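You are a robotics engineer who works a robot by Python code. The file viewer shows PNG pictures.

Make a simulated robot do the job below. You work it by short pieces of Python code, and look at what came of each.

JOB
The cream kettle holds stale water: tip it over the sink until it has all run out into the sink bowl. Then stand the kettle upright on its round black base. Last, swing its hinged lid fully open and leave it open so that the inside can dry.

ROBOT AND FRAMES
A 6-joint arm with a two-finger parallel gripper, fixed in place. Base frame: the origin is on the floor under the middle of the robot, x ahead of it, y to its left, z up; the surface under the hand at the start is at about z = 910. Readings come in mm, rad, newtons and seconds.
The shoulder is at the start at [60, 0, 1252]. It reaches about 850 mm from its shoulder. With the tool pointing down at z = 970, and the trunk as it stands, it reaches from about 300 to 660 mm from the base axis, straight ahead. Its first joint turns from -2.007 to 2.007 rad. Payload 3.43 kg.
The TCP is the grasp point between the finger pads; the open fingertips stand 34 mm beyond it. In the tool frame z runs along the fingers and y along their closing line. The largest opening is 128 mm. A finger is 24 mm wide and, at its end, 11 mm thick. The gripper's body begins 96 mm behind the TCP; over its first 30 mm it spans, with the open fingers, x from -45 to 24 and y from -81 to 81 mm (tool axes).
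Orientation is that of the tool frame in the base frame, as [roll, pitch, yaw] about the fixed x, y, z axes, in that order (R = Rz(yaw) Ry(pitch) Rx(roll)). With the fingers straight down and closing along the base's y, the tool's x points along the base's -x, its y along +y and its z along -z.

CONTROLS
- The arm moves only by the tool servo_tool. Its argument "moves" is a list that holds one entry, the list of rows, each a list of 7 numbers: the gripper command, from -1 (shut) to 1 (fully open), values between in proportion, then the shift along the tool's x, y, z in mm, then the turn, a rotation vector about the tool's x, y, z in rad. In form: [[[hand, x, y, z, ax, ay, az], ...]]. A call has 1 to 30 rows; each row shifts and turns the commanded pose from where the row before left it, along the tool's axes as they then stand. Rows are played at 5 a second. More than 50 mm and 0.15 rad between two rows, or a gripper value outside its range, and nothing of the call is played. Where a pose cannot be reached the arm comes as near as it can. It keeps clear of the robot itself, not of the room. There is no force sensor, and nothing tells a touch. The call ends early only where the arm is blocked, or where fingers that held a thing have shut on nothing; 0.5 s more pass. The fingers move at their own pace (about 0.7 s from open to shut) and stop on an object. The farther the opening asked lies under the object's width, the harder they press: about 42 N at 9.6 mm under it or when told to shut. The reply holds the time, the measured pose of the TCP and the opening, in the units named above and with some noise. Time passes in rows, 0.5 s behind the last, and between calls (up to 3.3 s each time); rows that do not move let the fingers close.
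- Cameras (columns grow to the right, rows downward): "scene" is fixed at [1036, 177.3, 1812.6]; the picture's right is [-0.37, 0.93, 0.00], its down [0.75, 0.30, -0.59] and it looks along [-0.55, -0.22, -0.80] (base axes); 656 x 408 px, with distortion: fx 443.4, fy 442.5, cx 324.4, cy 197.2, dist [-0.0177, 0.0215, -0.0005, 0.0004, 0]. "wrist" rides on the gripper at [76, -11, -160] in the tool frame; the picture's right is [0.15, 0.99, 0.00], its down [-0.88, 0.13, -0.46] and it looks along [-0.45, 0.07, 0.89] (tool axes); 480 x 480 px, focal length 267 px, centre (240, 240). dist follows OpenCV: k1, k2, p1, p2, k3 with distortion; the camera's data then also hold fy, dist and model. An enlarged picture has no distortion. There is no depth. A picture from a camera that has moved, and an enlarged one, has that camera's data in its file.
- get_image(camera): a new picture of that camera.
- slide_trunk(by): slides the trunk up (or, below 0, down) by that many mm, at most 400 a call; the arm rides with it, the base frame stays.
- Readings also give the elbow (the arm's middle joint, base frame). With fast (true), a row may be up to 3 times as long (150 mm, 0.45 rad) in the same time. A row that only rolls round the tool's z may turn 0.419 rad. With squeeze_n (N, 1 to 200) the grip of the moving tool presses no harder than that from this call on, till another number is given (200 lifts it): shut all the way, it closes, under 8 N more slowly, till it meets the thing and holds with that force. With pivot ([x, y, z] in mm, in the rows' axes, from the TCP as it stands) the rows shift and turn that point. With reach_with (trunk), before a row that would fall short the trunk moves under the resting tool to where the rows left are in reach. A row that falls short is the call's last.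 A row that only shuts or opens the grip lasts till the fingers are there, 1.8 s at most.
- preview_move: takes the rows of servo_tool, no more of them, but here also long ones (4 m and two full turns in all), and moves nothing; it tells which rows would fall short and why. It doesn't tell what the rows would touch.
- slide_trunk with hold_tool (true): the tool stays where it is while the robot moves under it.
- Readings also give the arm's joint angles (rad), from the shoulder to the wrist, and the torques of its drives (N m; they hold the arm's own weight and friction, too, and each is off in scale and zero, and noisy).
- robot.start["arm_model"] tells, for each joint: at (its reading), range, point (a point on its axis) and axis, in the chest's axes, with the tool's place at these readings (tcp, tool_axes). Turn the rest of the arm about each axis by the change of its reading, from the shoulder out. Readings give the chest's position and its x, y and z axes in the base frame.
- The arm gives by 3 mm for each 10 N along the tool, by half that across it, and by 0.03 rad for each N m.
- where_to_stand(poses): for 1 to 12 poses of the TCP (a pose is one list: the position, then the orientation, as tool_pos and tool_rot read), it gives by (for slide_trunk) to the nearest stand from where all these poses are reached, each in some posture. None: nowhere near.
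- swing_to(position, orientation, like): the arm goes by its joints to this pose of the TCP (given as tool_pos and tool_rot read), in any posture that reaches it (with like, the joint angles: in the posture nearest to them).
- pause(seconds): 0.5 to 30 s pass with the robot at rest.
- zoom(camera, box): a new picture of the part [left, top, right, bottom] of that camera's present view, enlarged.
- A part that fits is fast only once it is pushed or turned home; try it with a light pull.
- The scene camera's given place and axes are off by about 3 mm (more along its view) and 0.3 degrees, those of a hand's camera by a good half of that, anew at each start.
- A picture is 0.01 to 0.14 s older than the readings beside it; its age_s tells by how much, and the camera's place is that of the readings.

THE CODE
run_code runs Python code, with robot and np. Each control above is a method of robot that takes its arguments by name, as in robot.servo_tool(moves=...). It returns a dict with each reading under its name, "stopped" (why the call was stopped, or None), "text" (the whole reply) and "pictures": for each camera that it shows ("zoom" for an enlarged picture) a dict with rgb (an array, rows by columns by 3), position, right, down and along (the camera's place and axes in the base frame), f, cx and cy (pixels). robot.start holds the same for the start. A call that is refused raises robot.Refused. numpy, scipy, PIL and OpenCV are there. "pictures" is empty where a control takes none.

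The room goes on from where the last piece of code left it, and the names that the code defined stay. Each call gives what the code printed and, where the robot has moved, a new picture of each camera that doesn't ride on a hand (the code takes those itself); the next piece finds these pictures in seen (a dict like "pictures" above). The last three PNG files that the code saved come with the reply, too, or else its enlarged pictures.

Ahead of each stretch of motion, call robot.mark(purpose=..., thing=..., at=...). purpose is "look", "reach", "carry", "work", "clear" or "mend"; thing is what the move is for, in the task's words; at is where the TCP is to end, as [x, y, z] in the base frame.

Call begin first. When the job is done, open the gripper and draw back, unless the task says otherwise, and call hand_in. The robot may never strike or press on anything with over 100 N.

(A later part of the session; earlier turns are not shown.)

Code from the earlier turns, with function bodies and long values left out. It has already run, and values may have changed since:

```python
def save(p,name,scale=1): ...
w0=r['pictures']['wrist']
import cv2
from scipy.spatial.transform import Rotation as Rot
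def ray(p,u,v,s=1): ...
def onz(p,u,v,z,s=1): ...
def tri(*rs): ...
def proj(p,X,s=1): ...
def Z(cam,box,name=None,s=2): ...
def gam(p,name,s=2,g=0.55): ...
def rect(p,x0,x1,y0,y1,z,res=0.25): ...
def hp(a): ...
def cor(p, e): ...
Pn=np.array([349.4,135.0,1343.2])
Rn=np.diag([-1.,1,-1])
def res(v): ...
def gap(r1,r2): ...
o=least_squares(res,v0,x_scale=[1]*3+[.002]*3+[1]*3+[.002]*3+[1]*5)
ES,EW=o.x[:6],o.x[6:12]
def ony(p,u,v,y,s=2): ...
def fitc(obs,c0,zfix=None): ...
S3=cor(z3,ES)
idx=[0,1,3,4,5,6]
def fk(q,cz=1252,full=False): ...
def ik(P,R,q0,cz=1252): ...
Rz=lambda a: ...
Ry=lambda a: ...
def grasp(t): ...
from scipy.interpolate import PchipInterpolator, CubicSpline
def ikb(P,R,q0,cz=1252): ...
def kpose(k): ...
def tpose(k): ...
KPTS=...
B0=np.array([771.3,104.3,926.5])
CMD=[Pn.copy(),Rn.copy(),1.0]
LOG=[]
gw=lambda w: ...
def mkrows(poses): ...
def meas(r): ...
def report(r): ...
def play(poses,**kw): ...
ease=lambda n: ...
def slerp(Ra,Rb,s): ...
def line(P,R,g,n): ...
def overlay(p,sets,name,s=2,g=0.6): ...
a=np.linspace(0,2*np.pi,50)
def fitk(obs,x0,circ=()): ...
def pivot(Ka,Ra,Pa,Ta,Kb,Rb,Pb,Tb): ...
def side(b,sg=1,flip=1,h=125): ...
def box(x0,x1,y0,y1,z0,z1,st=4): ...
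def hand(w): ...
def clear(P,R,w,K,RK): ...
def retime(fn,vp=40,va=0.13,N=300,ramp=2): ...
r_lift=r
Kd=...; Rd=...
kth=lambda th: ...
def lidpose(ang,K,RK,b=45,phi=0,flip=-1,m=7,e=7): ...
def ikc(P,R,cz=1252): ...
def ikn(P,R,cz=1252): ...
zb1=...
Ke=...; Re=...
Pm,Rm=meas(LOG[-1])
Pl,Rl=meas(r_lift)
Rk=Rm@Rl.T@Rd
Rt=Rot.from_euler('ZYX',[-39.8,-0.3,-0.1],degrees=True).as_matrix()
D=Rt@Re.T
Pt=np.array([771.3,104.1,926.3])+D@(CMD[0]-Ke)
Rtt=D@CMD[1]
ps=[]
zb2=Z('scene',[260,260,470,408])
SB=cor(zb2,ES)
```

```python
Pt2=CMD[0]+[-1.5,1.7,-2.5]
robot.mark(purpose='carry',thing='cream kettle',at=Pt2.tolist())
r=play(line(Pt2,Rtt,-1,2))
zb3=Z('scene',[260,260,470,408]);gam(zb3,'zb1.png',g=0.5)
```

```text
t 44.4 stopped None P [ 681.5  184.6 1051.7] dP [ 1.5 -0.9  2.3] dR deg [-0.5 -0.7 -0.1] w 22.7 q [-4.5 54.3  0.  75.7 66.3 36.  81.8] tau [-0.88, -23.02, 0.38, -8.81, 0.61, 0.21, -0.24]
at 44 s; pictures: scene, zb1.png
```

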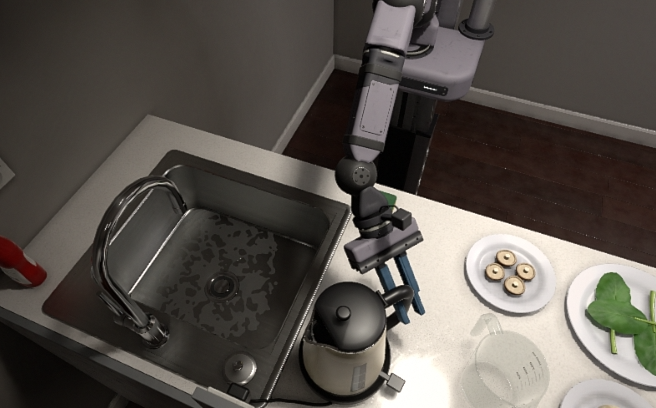

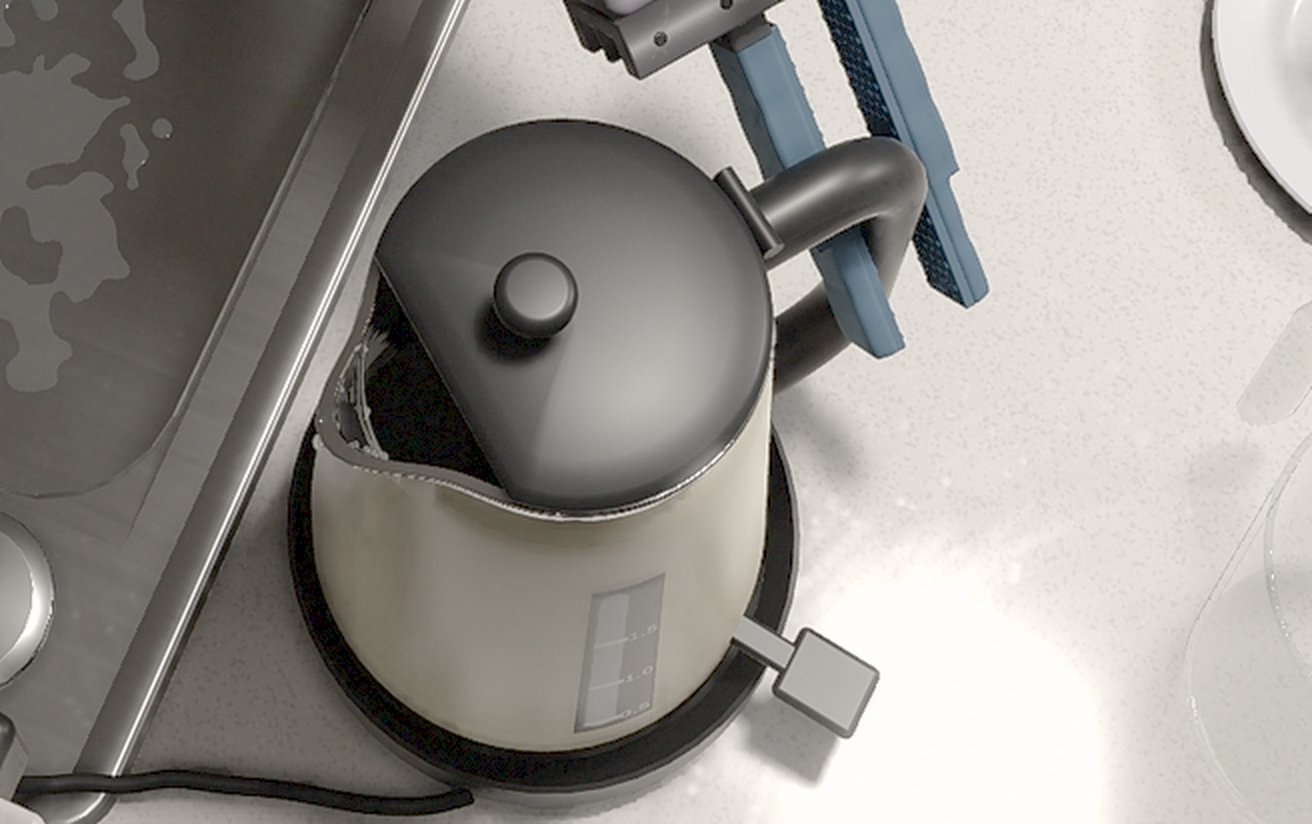

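```python
robot.mark(purpose='clear',thing='cream kettle',at=(CMD[0]-65*CMD[1][:,2]).tolist())
r=play([(CMD[0],CMD[1],gw(42))])
zb4=Z('scene',[260,260,470,408]);gam(zb4,'zb1.png',g=0.5)
zr6=Z('wrist',[160,30,480,350]);gam(zr6,'zr2.png',g=0.7)
zb5=Z('scene',[292,340,402,408]);gam(zb5,'zb5.png',g=0.4)
```

```text
t 45.8 stopped None P [ 680.5  185.8 1049.1] dP [ 0.5  0.3 -0.3] dR deg [-0.3 -0.1  0. ] w 41.8 q [-4.5 55.1  0.  74.8 65.6 36.5 82.9] tau [0.23, -20.12, 0.41, -7.9, 0.87, 0.1, -0.05]
at 46 s; pictures: scene, zb1.png, zr2.png, zb5.png
```

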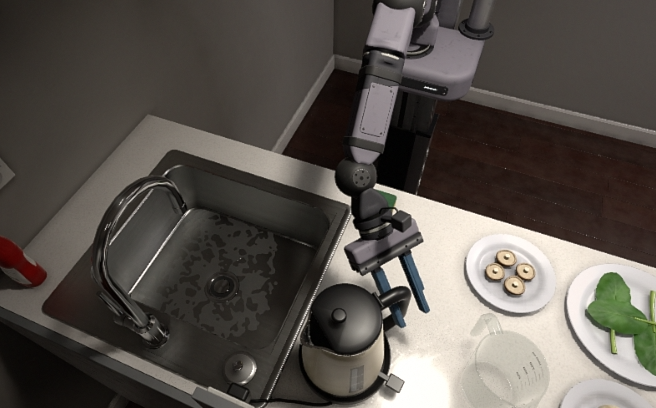

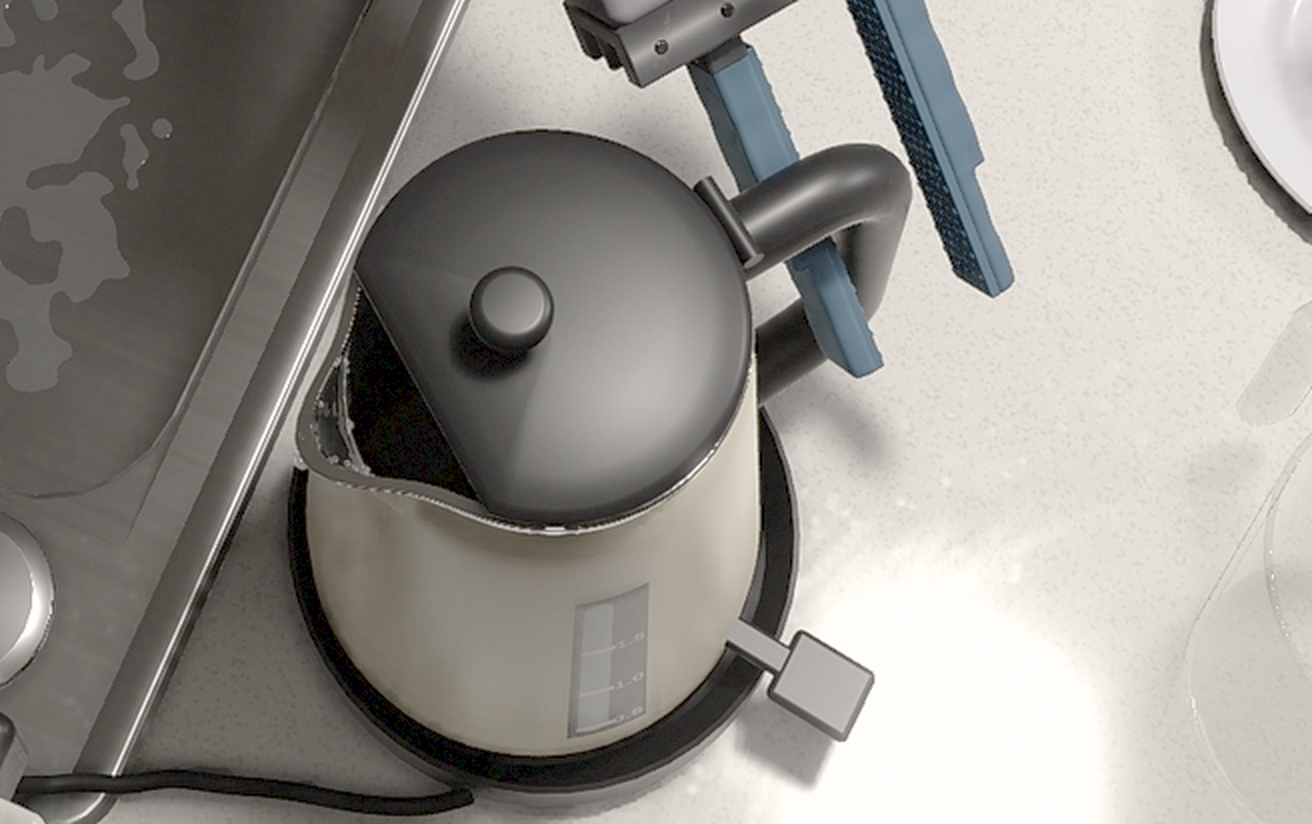

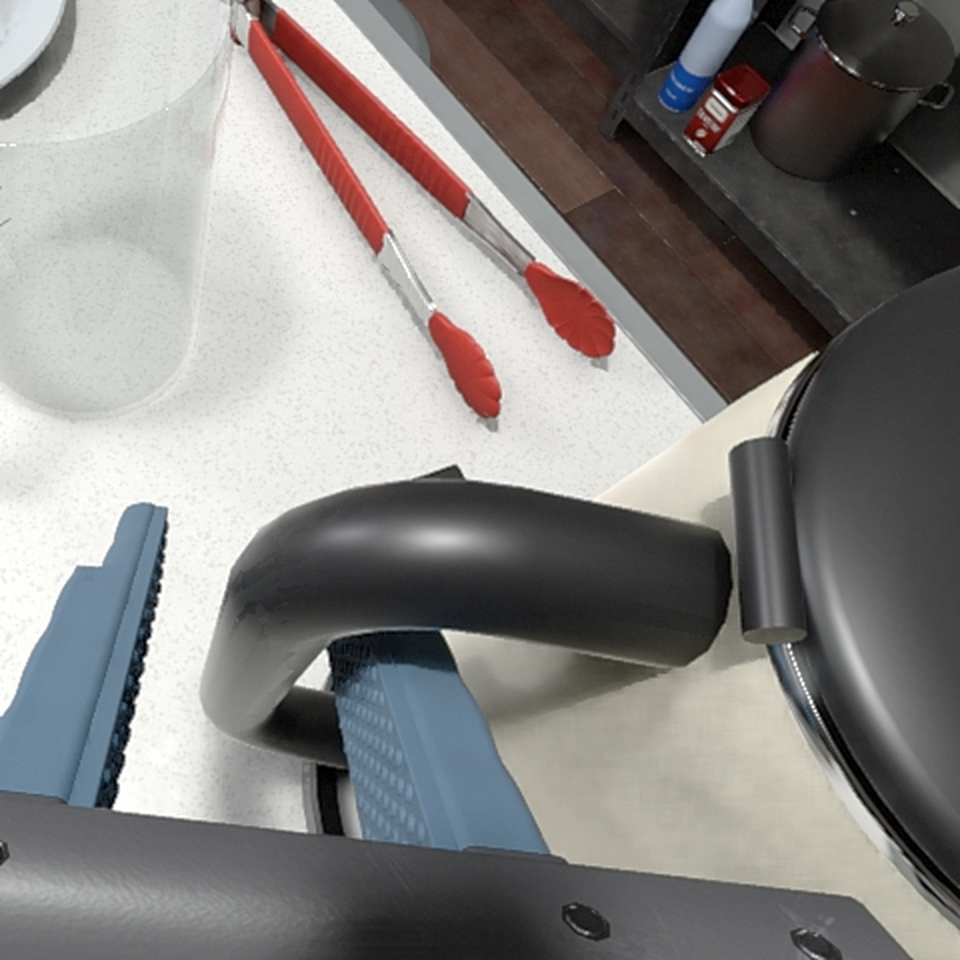

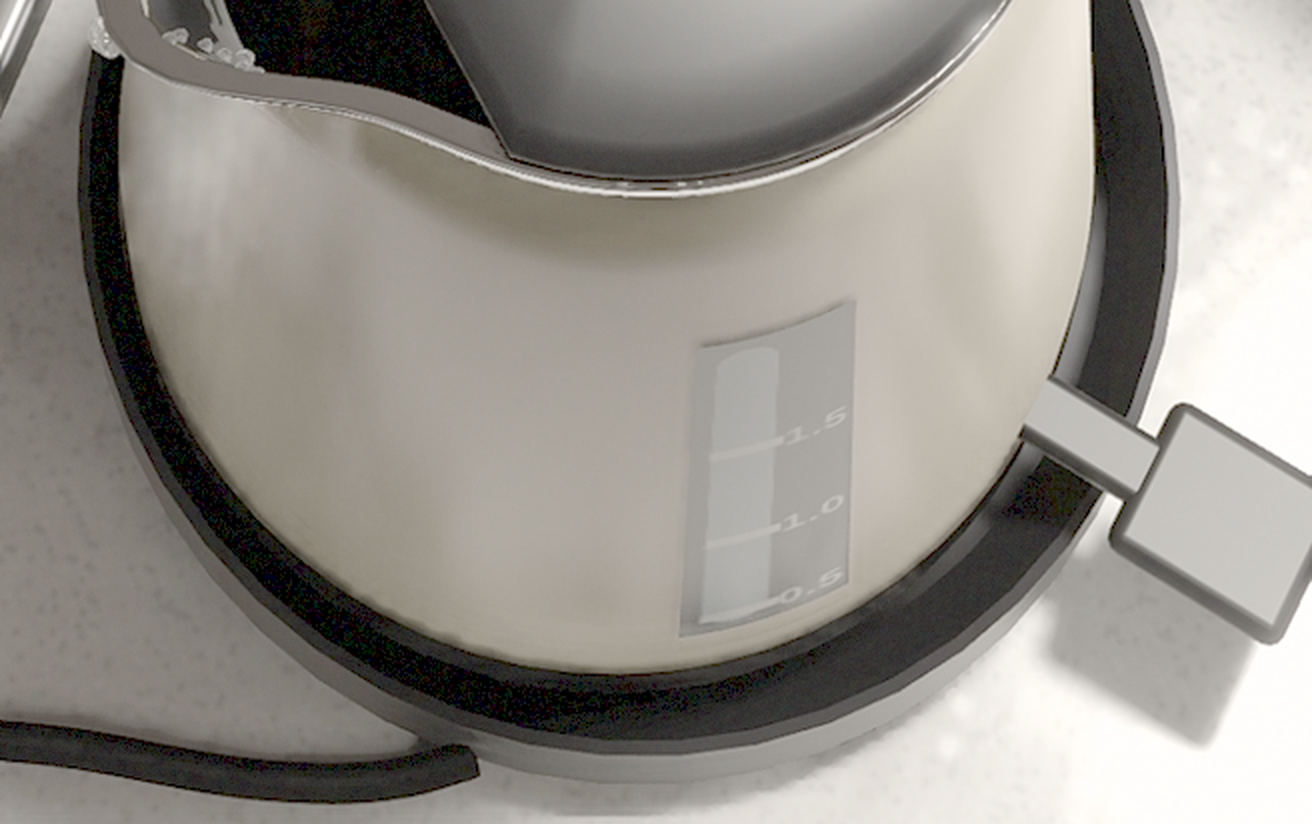

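```python
SB=cor(zb4,ES);S5=cor(zb5,ES);W6=cor(zr6,EW)
band=[(610,673),(450,640),(300,545),(200,420),(135,270),(780,641),(900,570),(980,495),(1075,310)]
lidc=[(545,129),(430,170),(660,162),(750,330),(700,470),(560,524),(375,225)]
obs={'knobtop':(512,307),'hingeR':(703,181),'hingeL':(751,261),'spout':(300,459),'lidcR':(353,270),'lidcL':(489,513),'sw1':(875,679),'sw2':(802,630),'sw3':(844,742)}
Kg,Rg_=fitk([(SB,obs),(W6,{'hingeR':(775,634),'hingeL':(757,447),'sw1':(457,465)})],[771,104,926,0,0,-.66],circ=[(S5,15.2,77.8,band),(SB,198.5,58.4,lidc)])
print('hR',tri(ray(SB,703,181,2),ray(W6,775,634,2)));print('hL',tri(ray(SB,751,261,2),ray(W6,757,447,2)));print('sw',tri(ray(SB,875,679,2),ray(W6,457,465,2)))
for z in (925,927,929,931):
    print(z,fitc([(S5,band)],[771,104,78,z+15.2],zfix=z+15.2),fitc([(SB,lidc)],[771,104,58,z+198.5],zfix=z+198.5))
print('rim',fitc([(S5,[(630,752),(80,180),(1167,200),(1000,607),(250,590),(820,718),(130,400)])],[771,104,88,934],zfix=933.9))
print('rim0',fitc([(S3,[(645,71),(311,410),(996,430),(670,780),(420,162),(890,178),(900,678),(400,662)])],[771,104,88,934],zfix=933.9))
```

```text
K [776.9 101.6 932.2] yaw,tip,roll [-41.2  -0.    0.1] maxres 14.5
hR (array([ 719.4,  129.9, 1126.7]), [0.4, 0.4])
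hL (array([ 737.4,  150.8, 1125.7]), [0.6, 0.6])
sw (array([793.9, 219.9, 975. ]), [5.2, 5.2])
925 (array([774.2, 101.8,  77.5, 940.2]), 0.7) (array([ 774.3,  101.9,   58.4, 1123.5]), 1.4)
927 (array([774.8, 102. ,  77.4, 942.2]), 0.7) (array([ 775.1,  102.1,   58.3, 1125.5]), 1.4)
929 (array([775.4, 102.1,  77.2, 944.2]), 0.7) (array([ 775.8,  102.3,   58.1, 1127.5]), 1.3)
931 (array([775.9, 102.3,  77. , 946.2]), 0.7) (array([ 776.6,  102.5,   57.9, 1129.5]), 1.3)
rim (array([772.8, 104.4,  88.2, 933.9]), 0.7)
rim0 (array([772.1, 104.6,  88.4, 933.9]), 1.1)
at 46 s; pictures: none, as the robot has not moved
```

```python
K2=np.array([775.2,101.8,928.]);R2=Rz(-40.1);bK=19
Pk,Rk=lidpose(0,K2,R2,bK,0,-1,m=10,e=6.5)
Ps=CMD[0].copy();Rs=CMD[1].copy();ex=R2[:,0];up=np.array([0,0,1.])
Ppk=Pk-32*Rk[:,2]+2*up
way=np.array([Ps,Ps-35*Rs[:,2]+2*ex,Ps-72*Rs[:,2]+4*ex,K2+R2@[-98,-76,215],K2+R2@[-45,-70,240],Ppk])
fp=PchipInterpolator(np.arange(6),way);fs=PchipInterpolator(np.arange(6),[0,0,0.03,.35,.8,1])
go=retime(lambda s:(fp(5*s),slerp(Rs,Rk,float(fs(5*s))),gw(42)),vp=32,va=0.13);print(len(go))
q=np.array(LOG[-1]['joint angles'])[idx];ok=True
for P,R,g in go:
    q,e=ikb(P,R,q);c=clear(P,R,42,K2,R2);print(P.round(),np.degrees(q).round(),round(e),c);ok&=(e<.5)&(c.min()>=1)
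for ang in range(0,121,20):
    q,e=ikb(*lidpose(ang,K2,R2,bK,0,-1,m=10,e=6.5),q);print(ang,np.degrees(q).round(),round(e))
if ok:
    robot.mark(purpose='reach',thing='hinged lid',at=Pk.tolist())
    r=play(go)
    zn=Z('wrist',[110,90,370,350]);gam(zn,'zn.png',g=0.6)
    zb6=Z('scene',[260,260,470,408]);gam(zb6,'zb1.png',g=0.55)
```

```text
11
[ 676.  179. 1057.] [-4. 53. 77. 66. 37. 82.] 0 [ 4. 20. 52. 12.]
[ 668.  166. 1071.] [-2. 50. 80. 66. 38. 81.] 0 [ 5. 21. 72. 29.]
[ 655.  147. 1093.] [-0. 45. 85. 66. 40. 79.] 0 [  7.  26. 104.  58.]
[ 652.  129. 1115.] [ 3. 42. 87. 68. 42. 77.] 0 [ 13.  22. 132.  83.]
[ 651.  113. 1136.] [ 5. 40. 90. 73. 45. 70.] 0 [ 28.  19. 157. 105.]
[ 656.   99. 1151.] [ 8. 40. 91. 79. 48. 64.] 0 [ 45.  15. 175. 121.]
[ 674.   88. 1162.] [10. 43. 87. 83. 51. 61.] 0 [ 48.   3. 177. 123.]
[ 697.   76. 1168.] [12. 47. 81. 86. 54. 60.] 0 [ 46.  10. 173. 119.]
[ 723.   65. 1171.] [13. 53. 72. 87. 56. 61.] 0 [ 45.  14. 166. 112.]
[ 742.   58. 1172.] [13. 57. 65. 86. 57. 64.] 0 [ 48.  16. 159. 105.]
[ 752.   55. 1172.] [13. 59. 61. 85. 58. 66.] 0 [ 52.  17. 156. 101.]
0 [11. 64. 53. 85. 56. 69.] 0
20 [ 8. 54. 71. 96. 48. 39.] 0
40 [  5.  46.  85. 113.  45.   5.] 0
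60 [  2.  42.  96. 131.  49. -30.] 0
80 [ -1.  42. 104. 144.  58. -61.] 0
100 [ -4.  46. 107. 150.  70. -87.] 0
120 [  -5.   53.  106.  151.   81. -109.] 0
t 48.3 stopped None P [ 752.6   54.6 1172.3] dP [ 1.  -0.2  0.4] dR deg [-0.1  0.1  0.3] w 41.8 q [13.3 59.7  0.  59.5 84.6 58.2 66.8] tau [-0.02, -22.2, 0.5, -8.33, 1.4, 0.4, -0.02]
at 48 s; pictures: scene, zn.png, zb1.png
```

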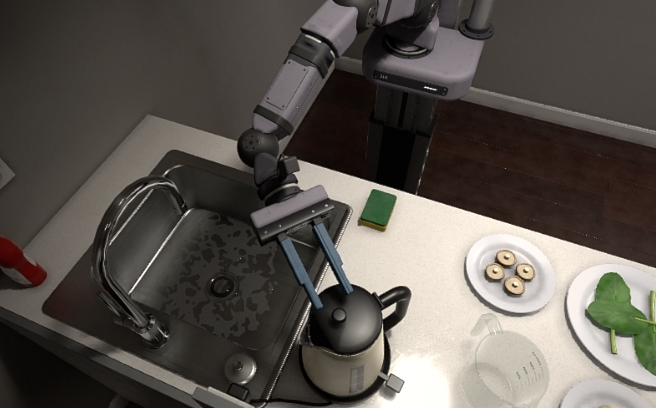

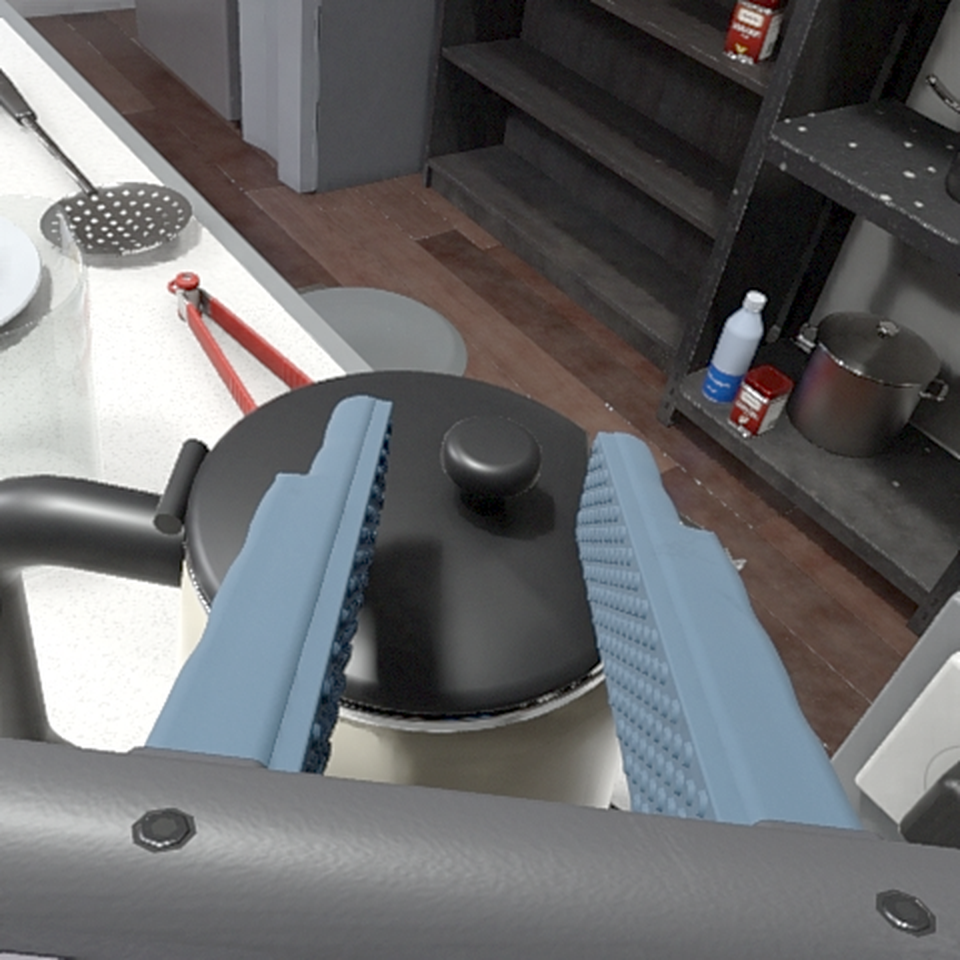

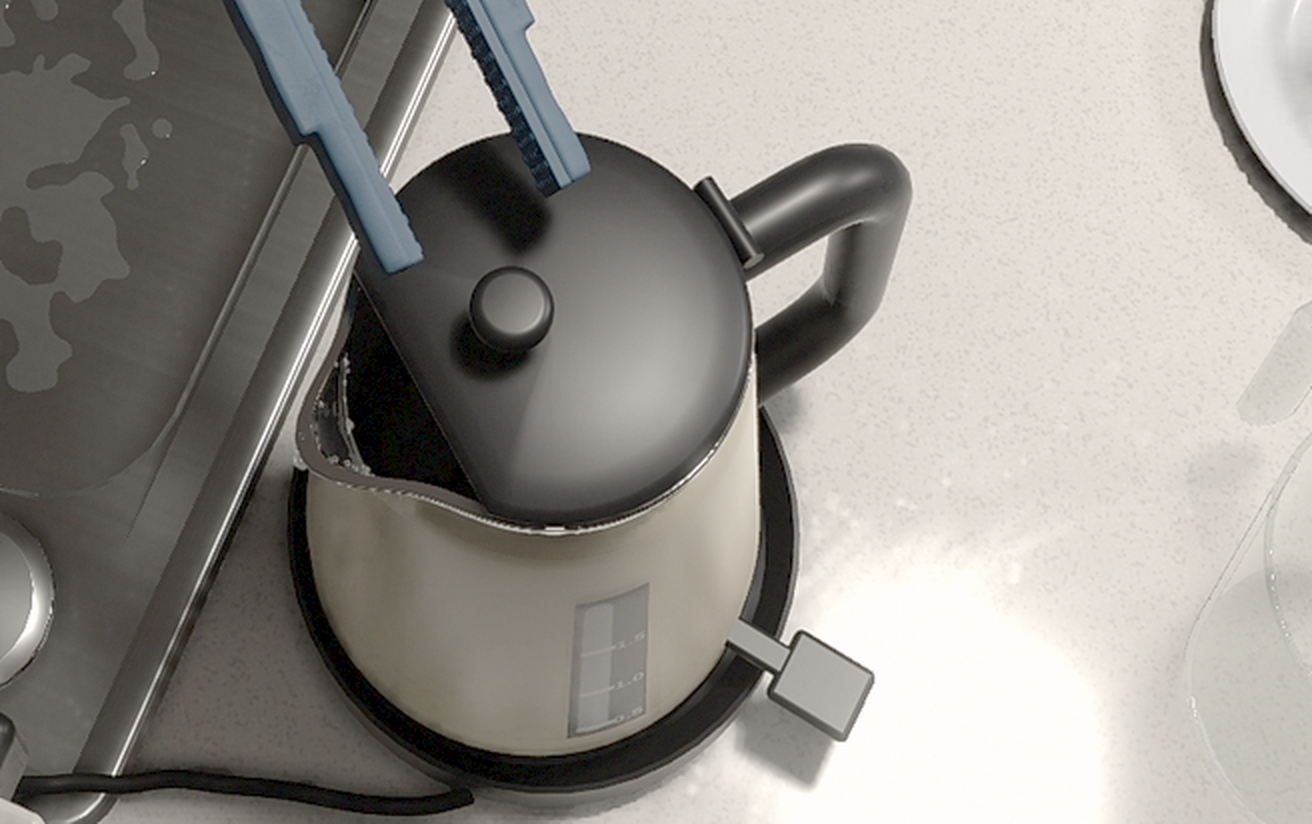

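```python
SB=cor(zb6,ES);WN=cor(zn,EW)
loc=lambda X:R2.T@(X-K2)
T={}
for k,(a_,b_) in {'knobtop':((512,307),(493,446)),'knobmid':((512,309),(491,458)),'hR':((703,183),(168,522)),'hL':((751,261),(197,448)),'fingerF':((424,258),(597,433)),'fingerB':((560,188),(391,401))}.items():
    X,e=tri(ray(SB,*a_,2),ray(WN,*b_,2));T[k]=X;print(k,X,loc(X),e)
for y in (21,-21): print('finger by cmd',loc(CMD[0]+CMD[1]@[11.4,y,34]))
o_,d_=ray(WN,487,507,2);o_=loc(o_);d_=R2.T@d_;print('stem foot',o_+d_*(loc(T['knobmid'])[1]-o_[1])/d_[1])
print('hinge dir',np.degrees(np.arctan2(*(T['hL']-T['hR'])[[1,0]]))-90, 'knob dir',np.degrees(np.arctan2(*(T['knobmid']-(T['hL']+T['hR'])/2)[[1,0]])))
lc=[onz(SB,*uv,928+197.5,2) for uv in ((353,270),(489,513))];print('lid edge',np.degrees(np.arctan2(*(lc[1]-lc[0])[[1,0]]))-90)
```

```text
knobtop [ 787.    93.1 1152.6] [ 14.6   0.9 224.6] [0.9, 0.9]
knobmid [ 786.5   92.8 1149.5] [ 14.4   0.3 221.5] [1.1, 1.1]
hR [ 721.8  128.9 1128. ] [-58.4 -13.7 200. ] [1.4, 1.4]
hL [ 739.3  149.6 1127.8] [-58.2  13.4 199.8] [1.1, 1.1]
fingerF [ 790.9   68.3 1173.5] [ 33.5 -15.5 245.5] [1.1, 1.1]
fingerB [ 758.4   95.7 1173.9] [ -8.9 -15.4 245.9] [1.1, 1.1]
finger by cmd [ 33.2 -15.3 243.6]
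finger by cmd [ -8.8 -15.3 243.6]
stem foot [ 16.9   0.3 205.5]
hinge dir -40.39440011653053 knob dir -39.74845638989576
lid edge -39.12609378663438
at 48 s; pictures: none, as the robot has not moved
```

```python
R2=Rz(-39.9);HG=np.array([-59.0,0,197.9]);KN=np.array([14.1,.5,218.7])
LP=lambda a_:lidpose(a_,K2,R2,bK,0,-1,m=10,e=6.5)
Pk,Rk=LP(0)
robot.mark(purpose='reach',thing='hinged lid',at=Pk.tolist())
r=play(line(Pk,Rk,gw(36),3)+[(Pk,Rk,-1)],squeeze_n=18)
zn1=Z('wrist',[110,90,370,350]);zb7=Z('scene',[260,260,470,408])
if 18<r['gripper_width']<26:
    robot.mark(purpose='work',thing='hinged lid',at=LP(100)[0].tolist())
    r=play([(*LP(a_),-1) for a_ in (2,5.5,9.5,12)])
zn2=Z('wrist',[110,90,370,350]);gam({'rgb':np.hstack([zn1['rgb'],zn2['rgb']])},'zn.png',s=1.5,g=0.6)
zb8=Z('scene',[260,260,470,408]);gam(zb7,'zb0.png',g=0.55);gam(zb8,'zb1.png',g=0.55)
```

```text
t 50.3 stopped None P [ 774.7   75.8 1157.6] dP [ 1.8 -1.3 -2.1] dR deg [-0.1  0.1 -0.1] w 23.0 q [10.6 65.4  0.  50.9 83.8 56.  70.7] tau [0.03, -21.91, 0.54, -9.19, 1.37, 0.44, 0.03]
t 51.6 stopped None P [ 769.3   81.9 1173.7] dP [ 3.  -0.7 -0.5] dR deg [ 0.3  0.  -0.2] w 23.0 q [ 9.3 58.1  0.  63.  90.7 51.1 52. ] tau [0.16, -20.97, 0.45, -9.17, 1.06, 0.63, 0.07]
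at 52 s; pictures: scene, zn.png, zb0.png, zb1.png
```

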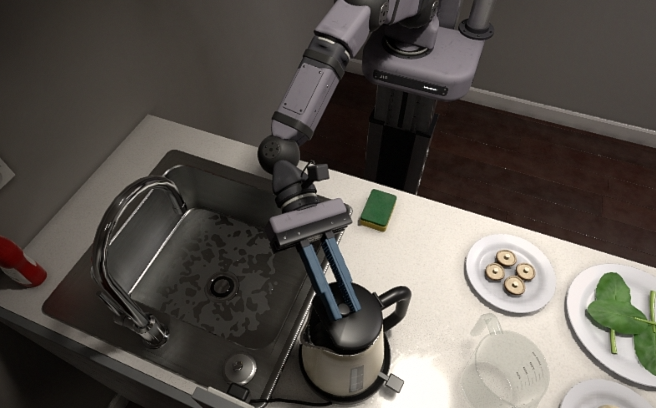

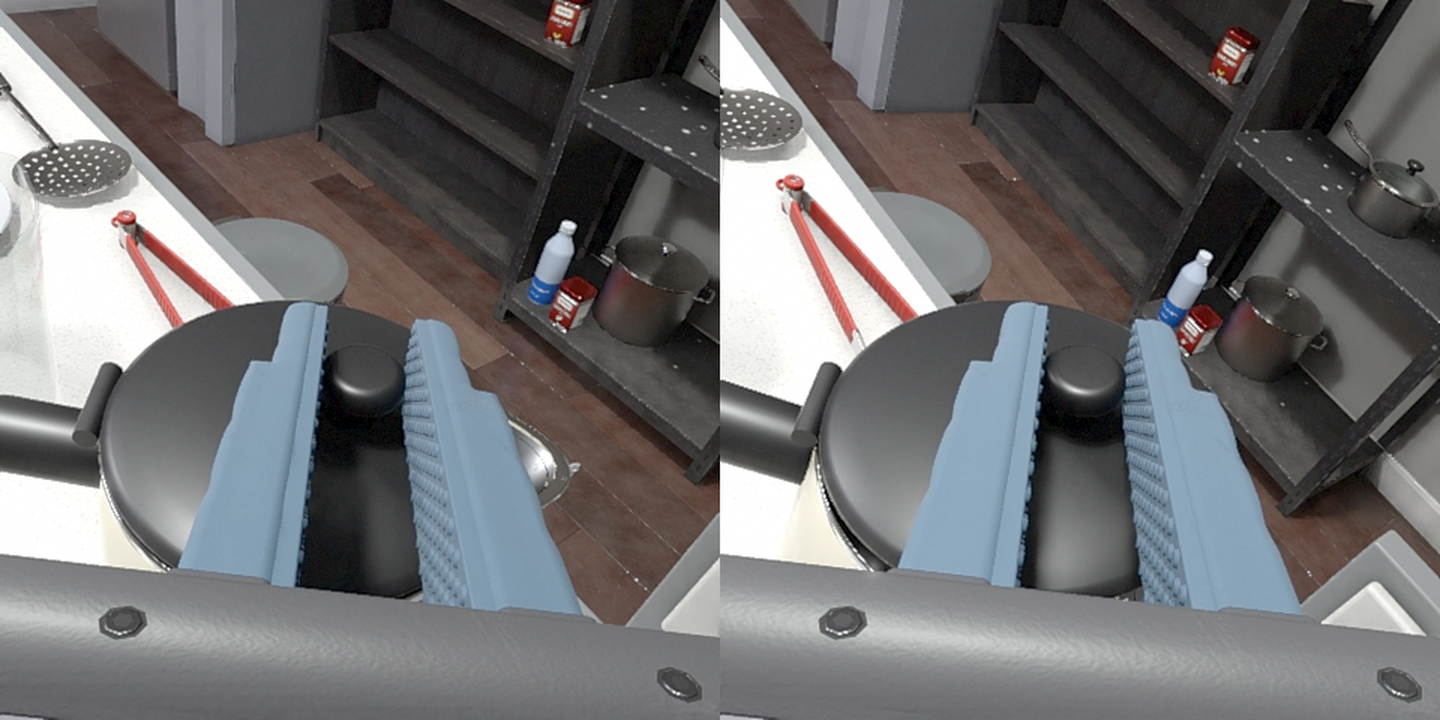

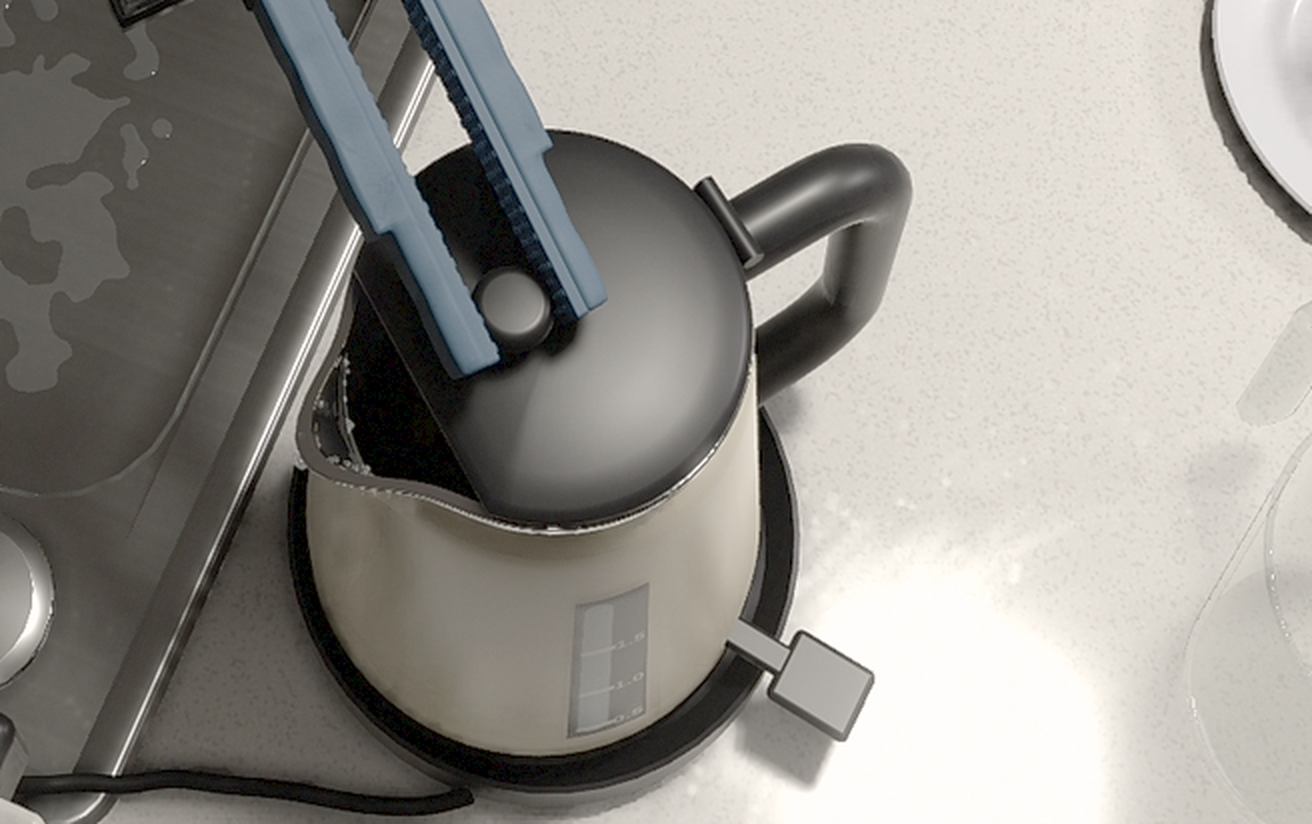

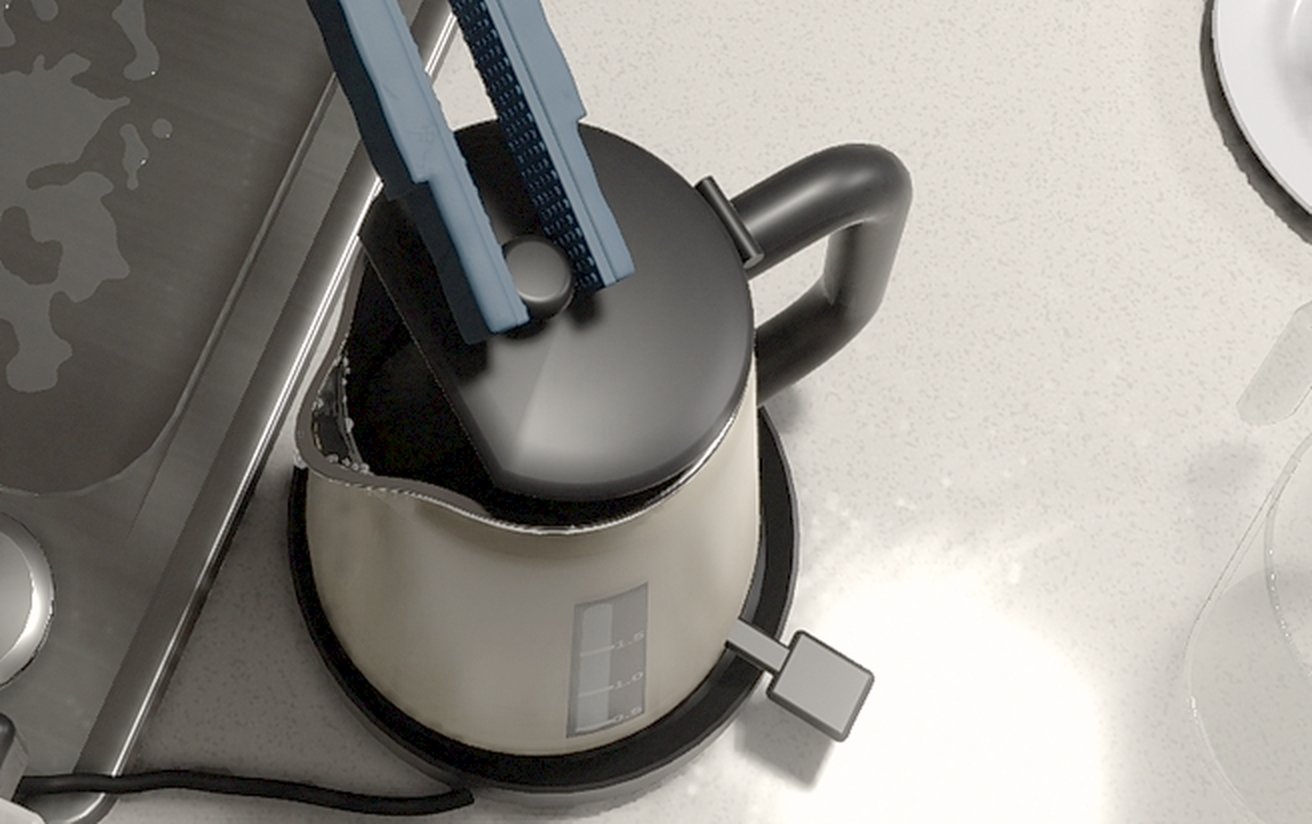

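```python
def intool(p):
    q=dict(p);q['position']=Rn.T@(w0['position']-Pn)-o.x[14:17] if False else Rn.T@(w0['position']-Pn)+np.array([.4,-.1,.1])
    for k in ('right','down','along'): q[k]=Rn.T@w0[k]
    return cor(q,EW)
WT=intool(zn2)
for uv,y in (((83,437),-13.6),((108,371),13.6)):
    o_,d_=ray(WT,*uv,1.5);o_=loc(Pk+Rk@o_);d_=R2.T@Rk@d_;print(o_+d_*(y-o_[1])/d_[1],HG)
def shift(pa,pb,box):
    x0,y0,x1,y1=[b//2 for b in box];A=pa['rgb'].astype(np.float32).mean(2);B=pb['rgb'].astype(np.float32).mean(2)
    u=lambda a:cv2.resize(a,None,fx=4,fy=4,interpolation=cv2.INTER_CUBIC)
    c=cv2.matchTemplate(u(B[y0-12:y1+12,x0-12:x1+12]),u(A[y0:y1,x0:x1]),cv2.TM_CCOEFF_NORMED);i,j=np.unravel_index(c.argmax(),c.shape)
    return (j/4-12,i/4-12,round(float(c.max()),2))
def kshift(p): print('kettle shift px (0.55 mm): spout',shift(zb6,p,(310,430,440,510)),'switch',shift(zb6,p,(760,620,884,750)))
robot.mark(purpose='work',thing='hinged lid',at=LP(100)[0].tolist())
r=play([(*LP(a_),-1) for a_ in (14.5,19,25,31,37,43,49,55,61,67,73,77.5,80)])
zn3=Z('wrist',[60,90,370,400]);gam(zn3,'zn.png',g=0.6)
zb9=Z('scene',[260,260,470,408]);gam(zb9,'zb1.png',g=0.55);kshift(zb9)
```

```text
[-59.4 -13.6 198.5] [-59.    0.  197.9]
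[-60.4  13.6 197.8] [-59.    0.  197.9]
t 54.6 stopped None P [ 701.8  137.2 1204.2] dP [ 0.8 -0.   0.4] dR deg [-0.  -0.2 -0.3] w 23.0 q [ -1.   42.7   0.  102.7 143.8  57.8 -61. ] tau [-0.82, -17.0, 0.51, -6.18, 0.12, 0.73, 0.12]
kettle shift px (0.55 mm): spout (np.float64(0.5), np.float64(-0.25), 0.89) switch (np.float64(0.0), np.float64(0.5), 1.0)
at 55 s; pictures: scene, zn.png, zb1.png
```

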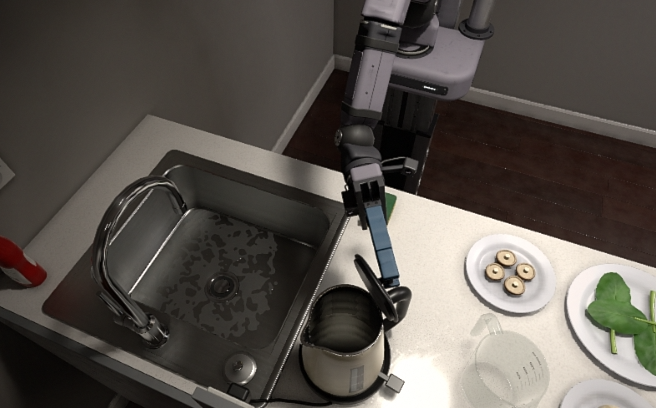

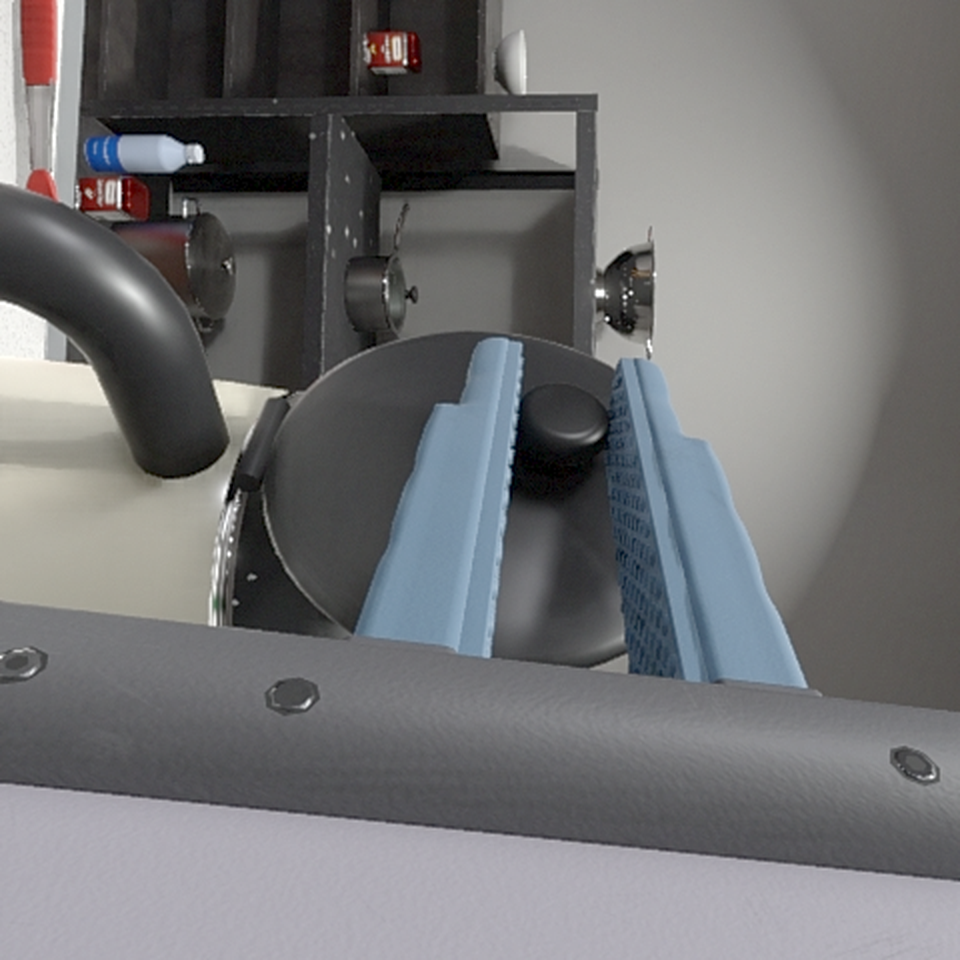

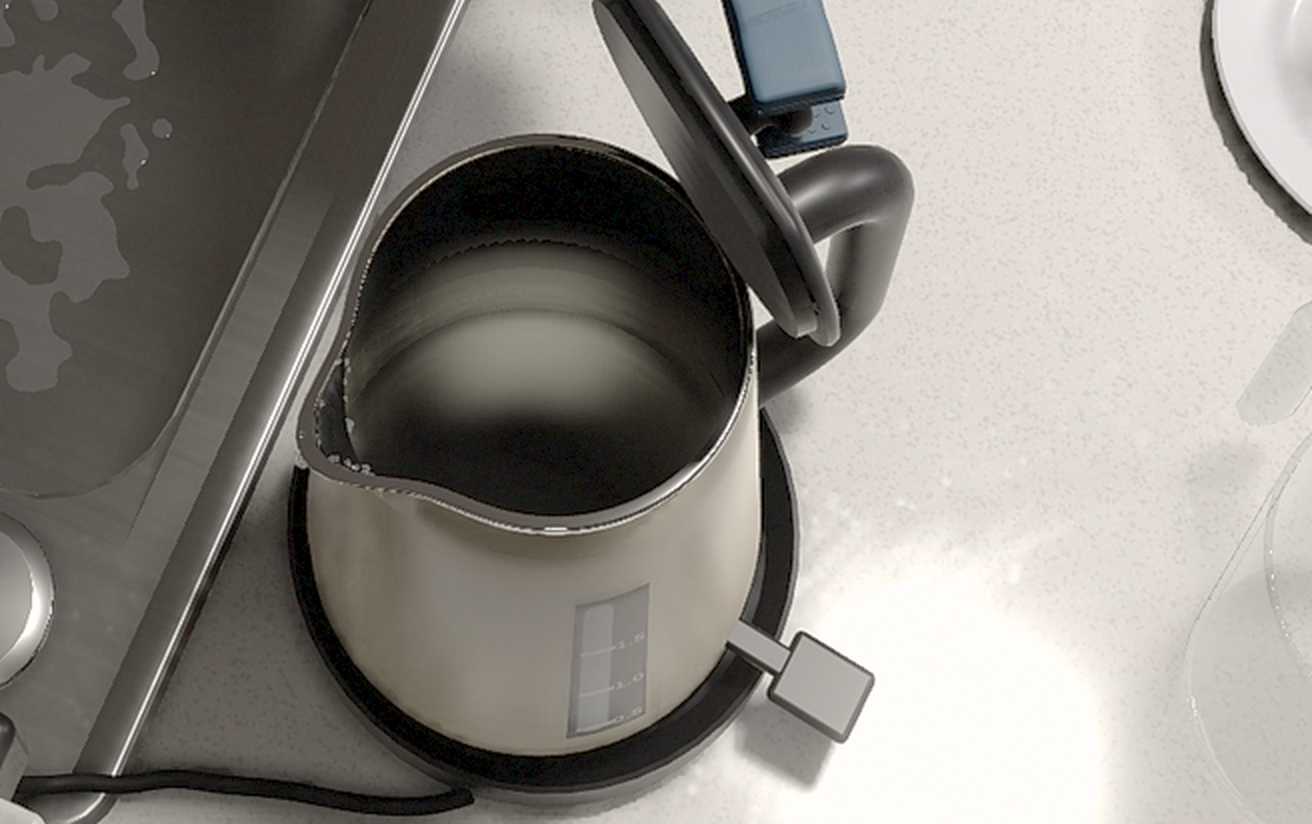

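```python
ang=80;prev=zb9;prevw=zn3
robot.mark(purpose='work',thing='hinged lid',at=LP(105)[0].tolist())
for tgt in (87,93,98,103,108,113,118):
    r=play([(*LP((ang+tgt)/2),-1),(*LP(tgt),-1)]);ang=tgt
    zb10=Z('scene',[260,260,470,408]);zn4=Z('wrist',[60,90,370,400])
    s1=shift(zb6,zb10,(310,430,440,510));s2=shift(zn3,zn4,(530,376,600,460));print(ang,s1,s2);kshift(zb10)
    if np.hypot(*s1[:2])>2 or np.hypot(*s2[:2])>3 or r['stopped']: break
gam(zn4,'zn.png',g=0.6);gam(zb10,'zb1.png',g=0.55)
```

```text
t 55.2 stopped None P [ 695.7  141.2 1202.6] dP [ 1.8 -2.   1.9] dR deg [ 0.5 -0.1 -0.3] w 23.0 q [ -1.7  43.5   0.  104.3 146.4  61.5 -69.7] tau [-0.39, -15.1, 0.6, -5.55, -0.2, 0.71, -0.12]
87 (np.float64(3.0), np.float64(-3.0), 0.85) (np.float64(0.5), np.float64(-0.25), 0.95)
kettle shift px (0.55 mm): spout (np.float64(3.0), np.float64(-3.0), 0.85) switch (np.float64(0.25), np.float64(0.5), 1.0)
at 55 s; pictures: scene, zn.png, zb1.png
```

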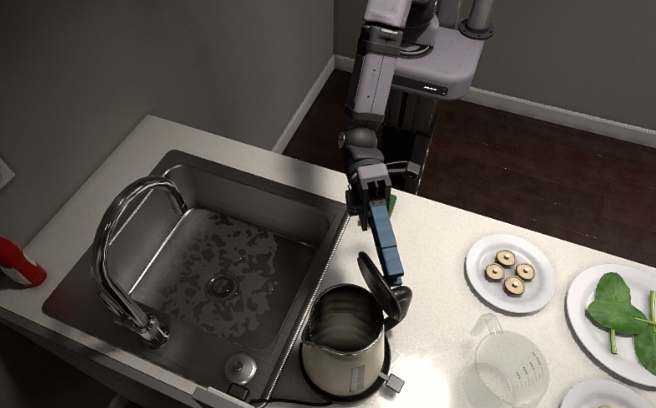

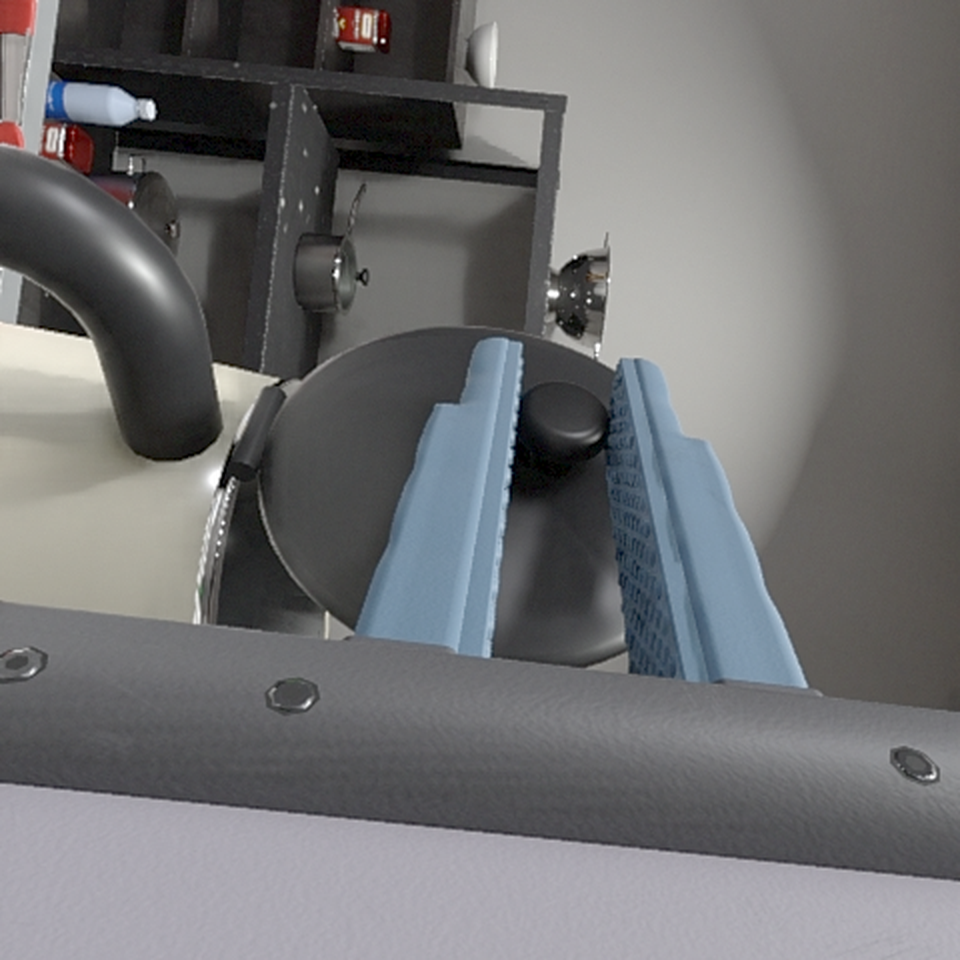

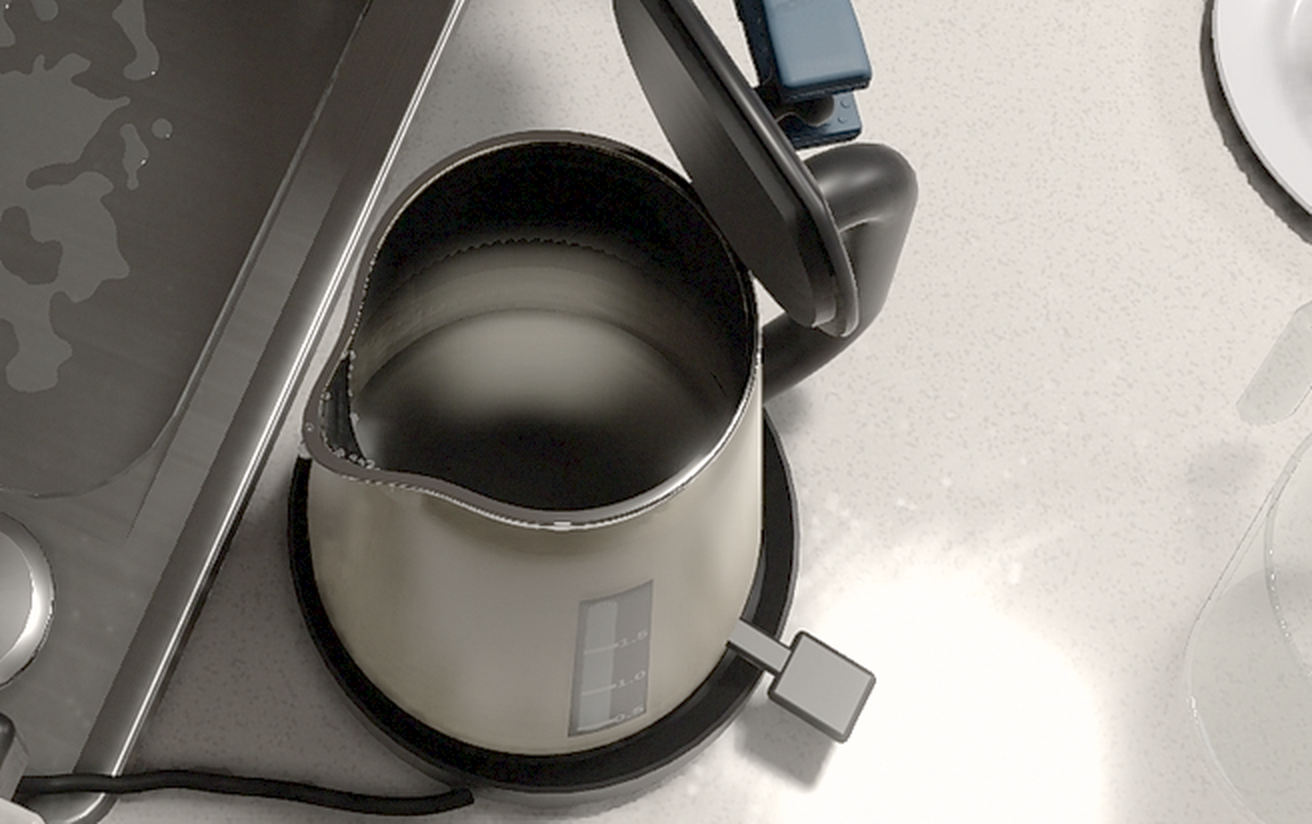

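```python
zb11=Z('scene',[260,260,470,408]);kshift(zb11);zn5=Z('wrist',[60,90,370,400])
print('hinge in hand vs 80 deg',shift(zn3,zn4,(230,390,300,496)),shift(zn3,zn5,(230,390,300,496)))
for p,a_ in ((zn3,80),(zn4,87),(zn5,87)):
    P,R=LP(a_);print(R2.T@(p['position']-(P+R@(Rn.T@(w0['position']-Pn)))))
zl=Z('scene',[320,235,450,335]);gam(zl,'zl.png',g=0.5);gam(zn5,'zn.png',g=0.55)
```

```text
kettle shift px (0.55 mm): spout (np.float64(3.0), np.float64(-3.0), 0.85) switch (np.float64(0.25), np.float64(0.5), 1.0)
hinge in hand vs 80 deg (np.float64(-2.75), np.float64(-6.0), 0.96) (np.float64(-2.75), np.float64(-6.0), 0.96)
[ 0.2  1.5 -0.4]
[2.2 1.  2. ]
[2.2 1.  2. ]
at 55 s; pictures: zl.png, zn.png
```

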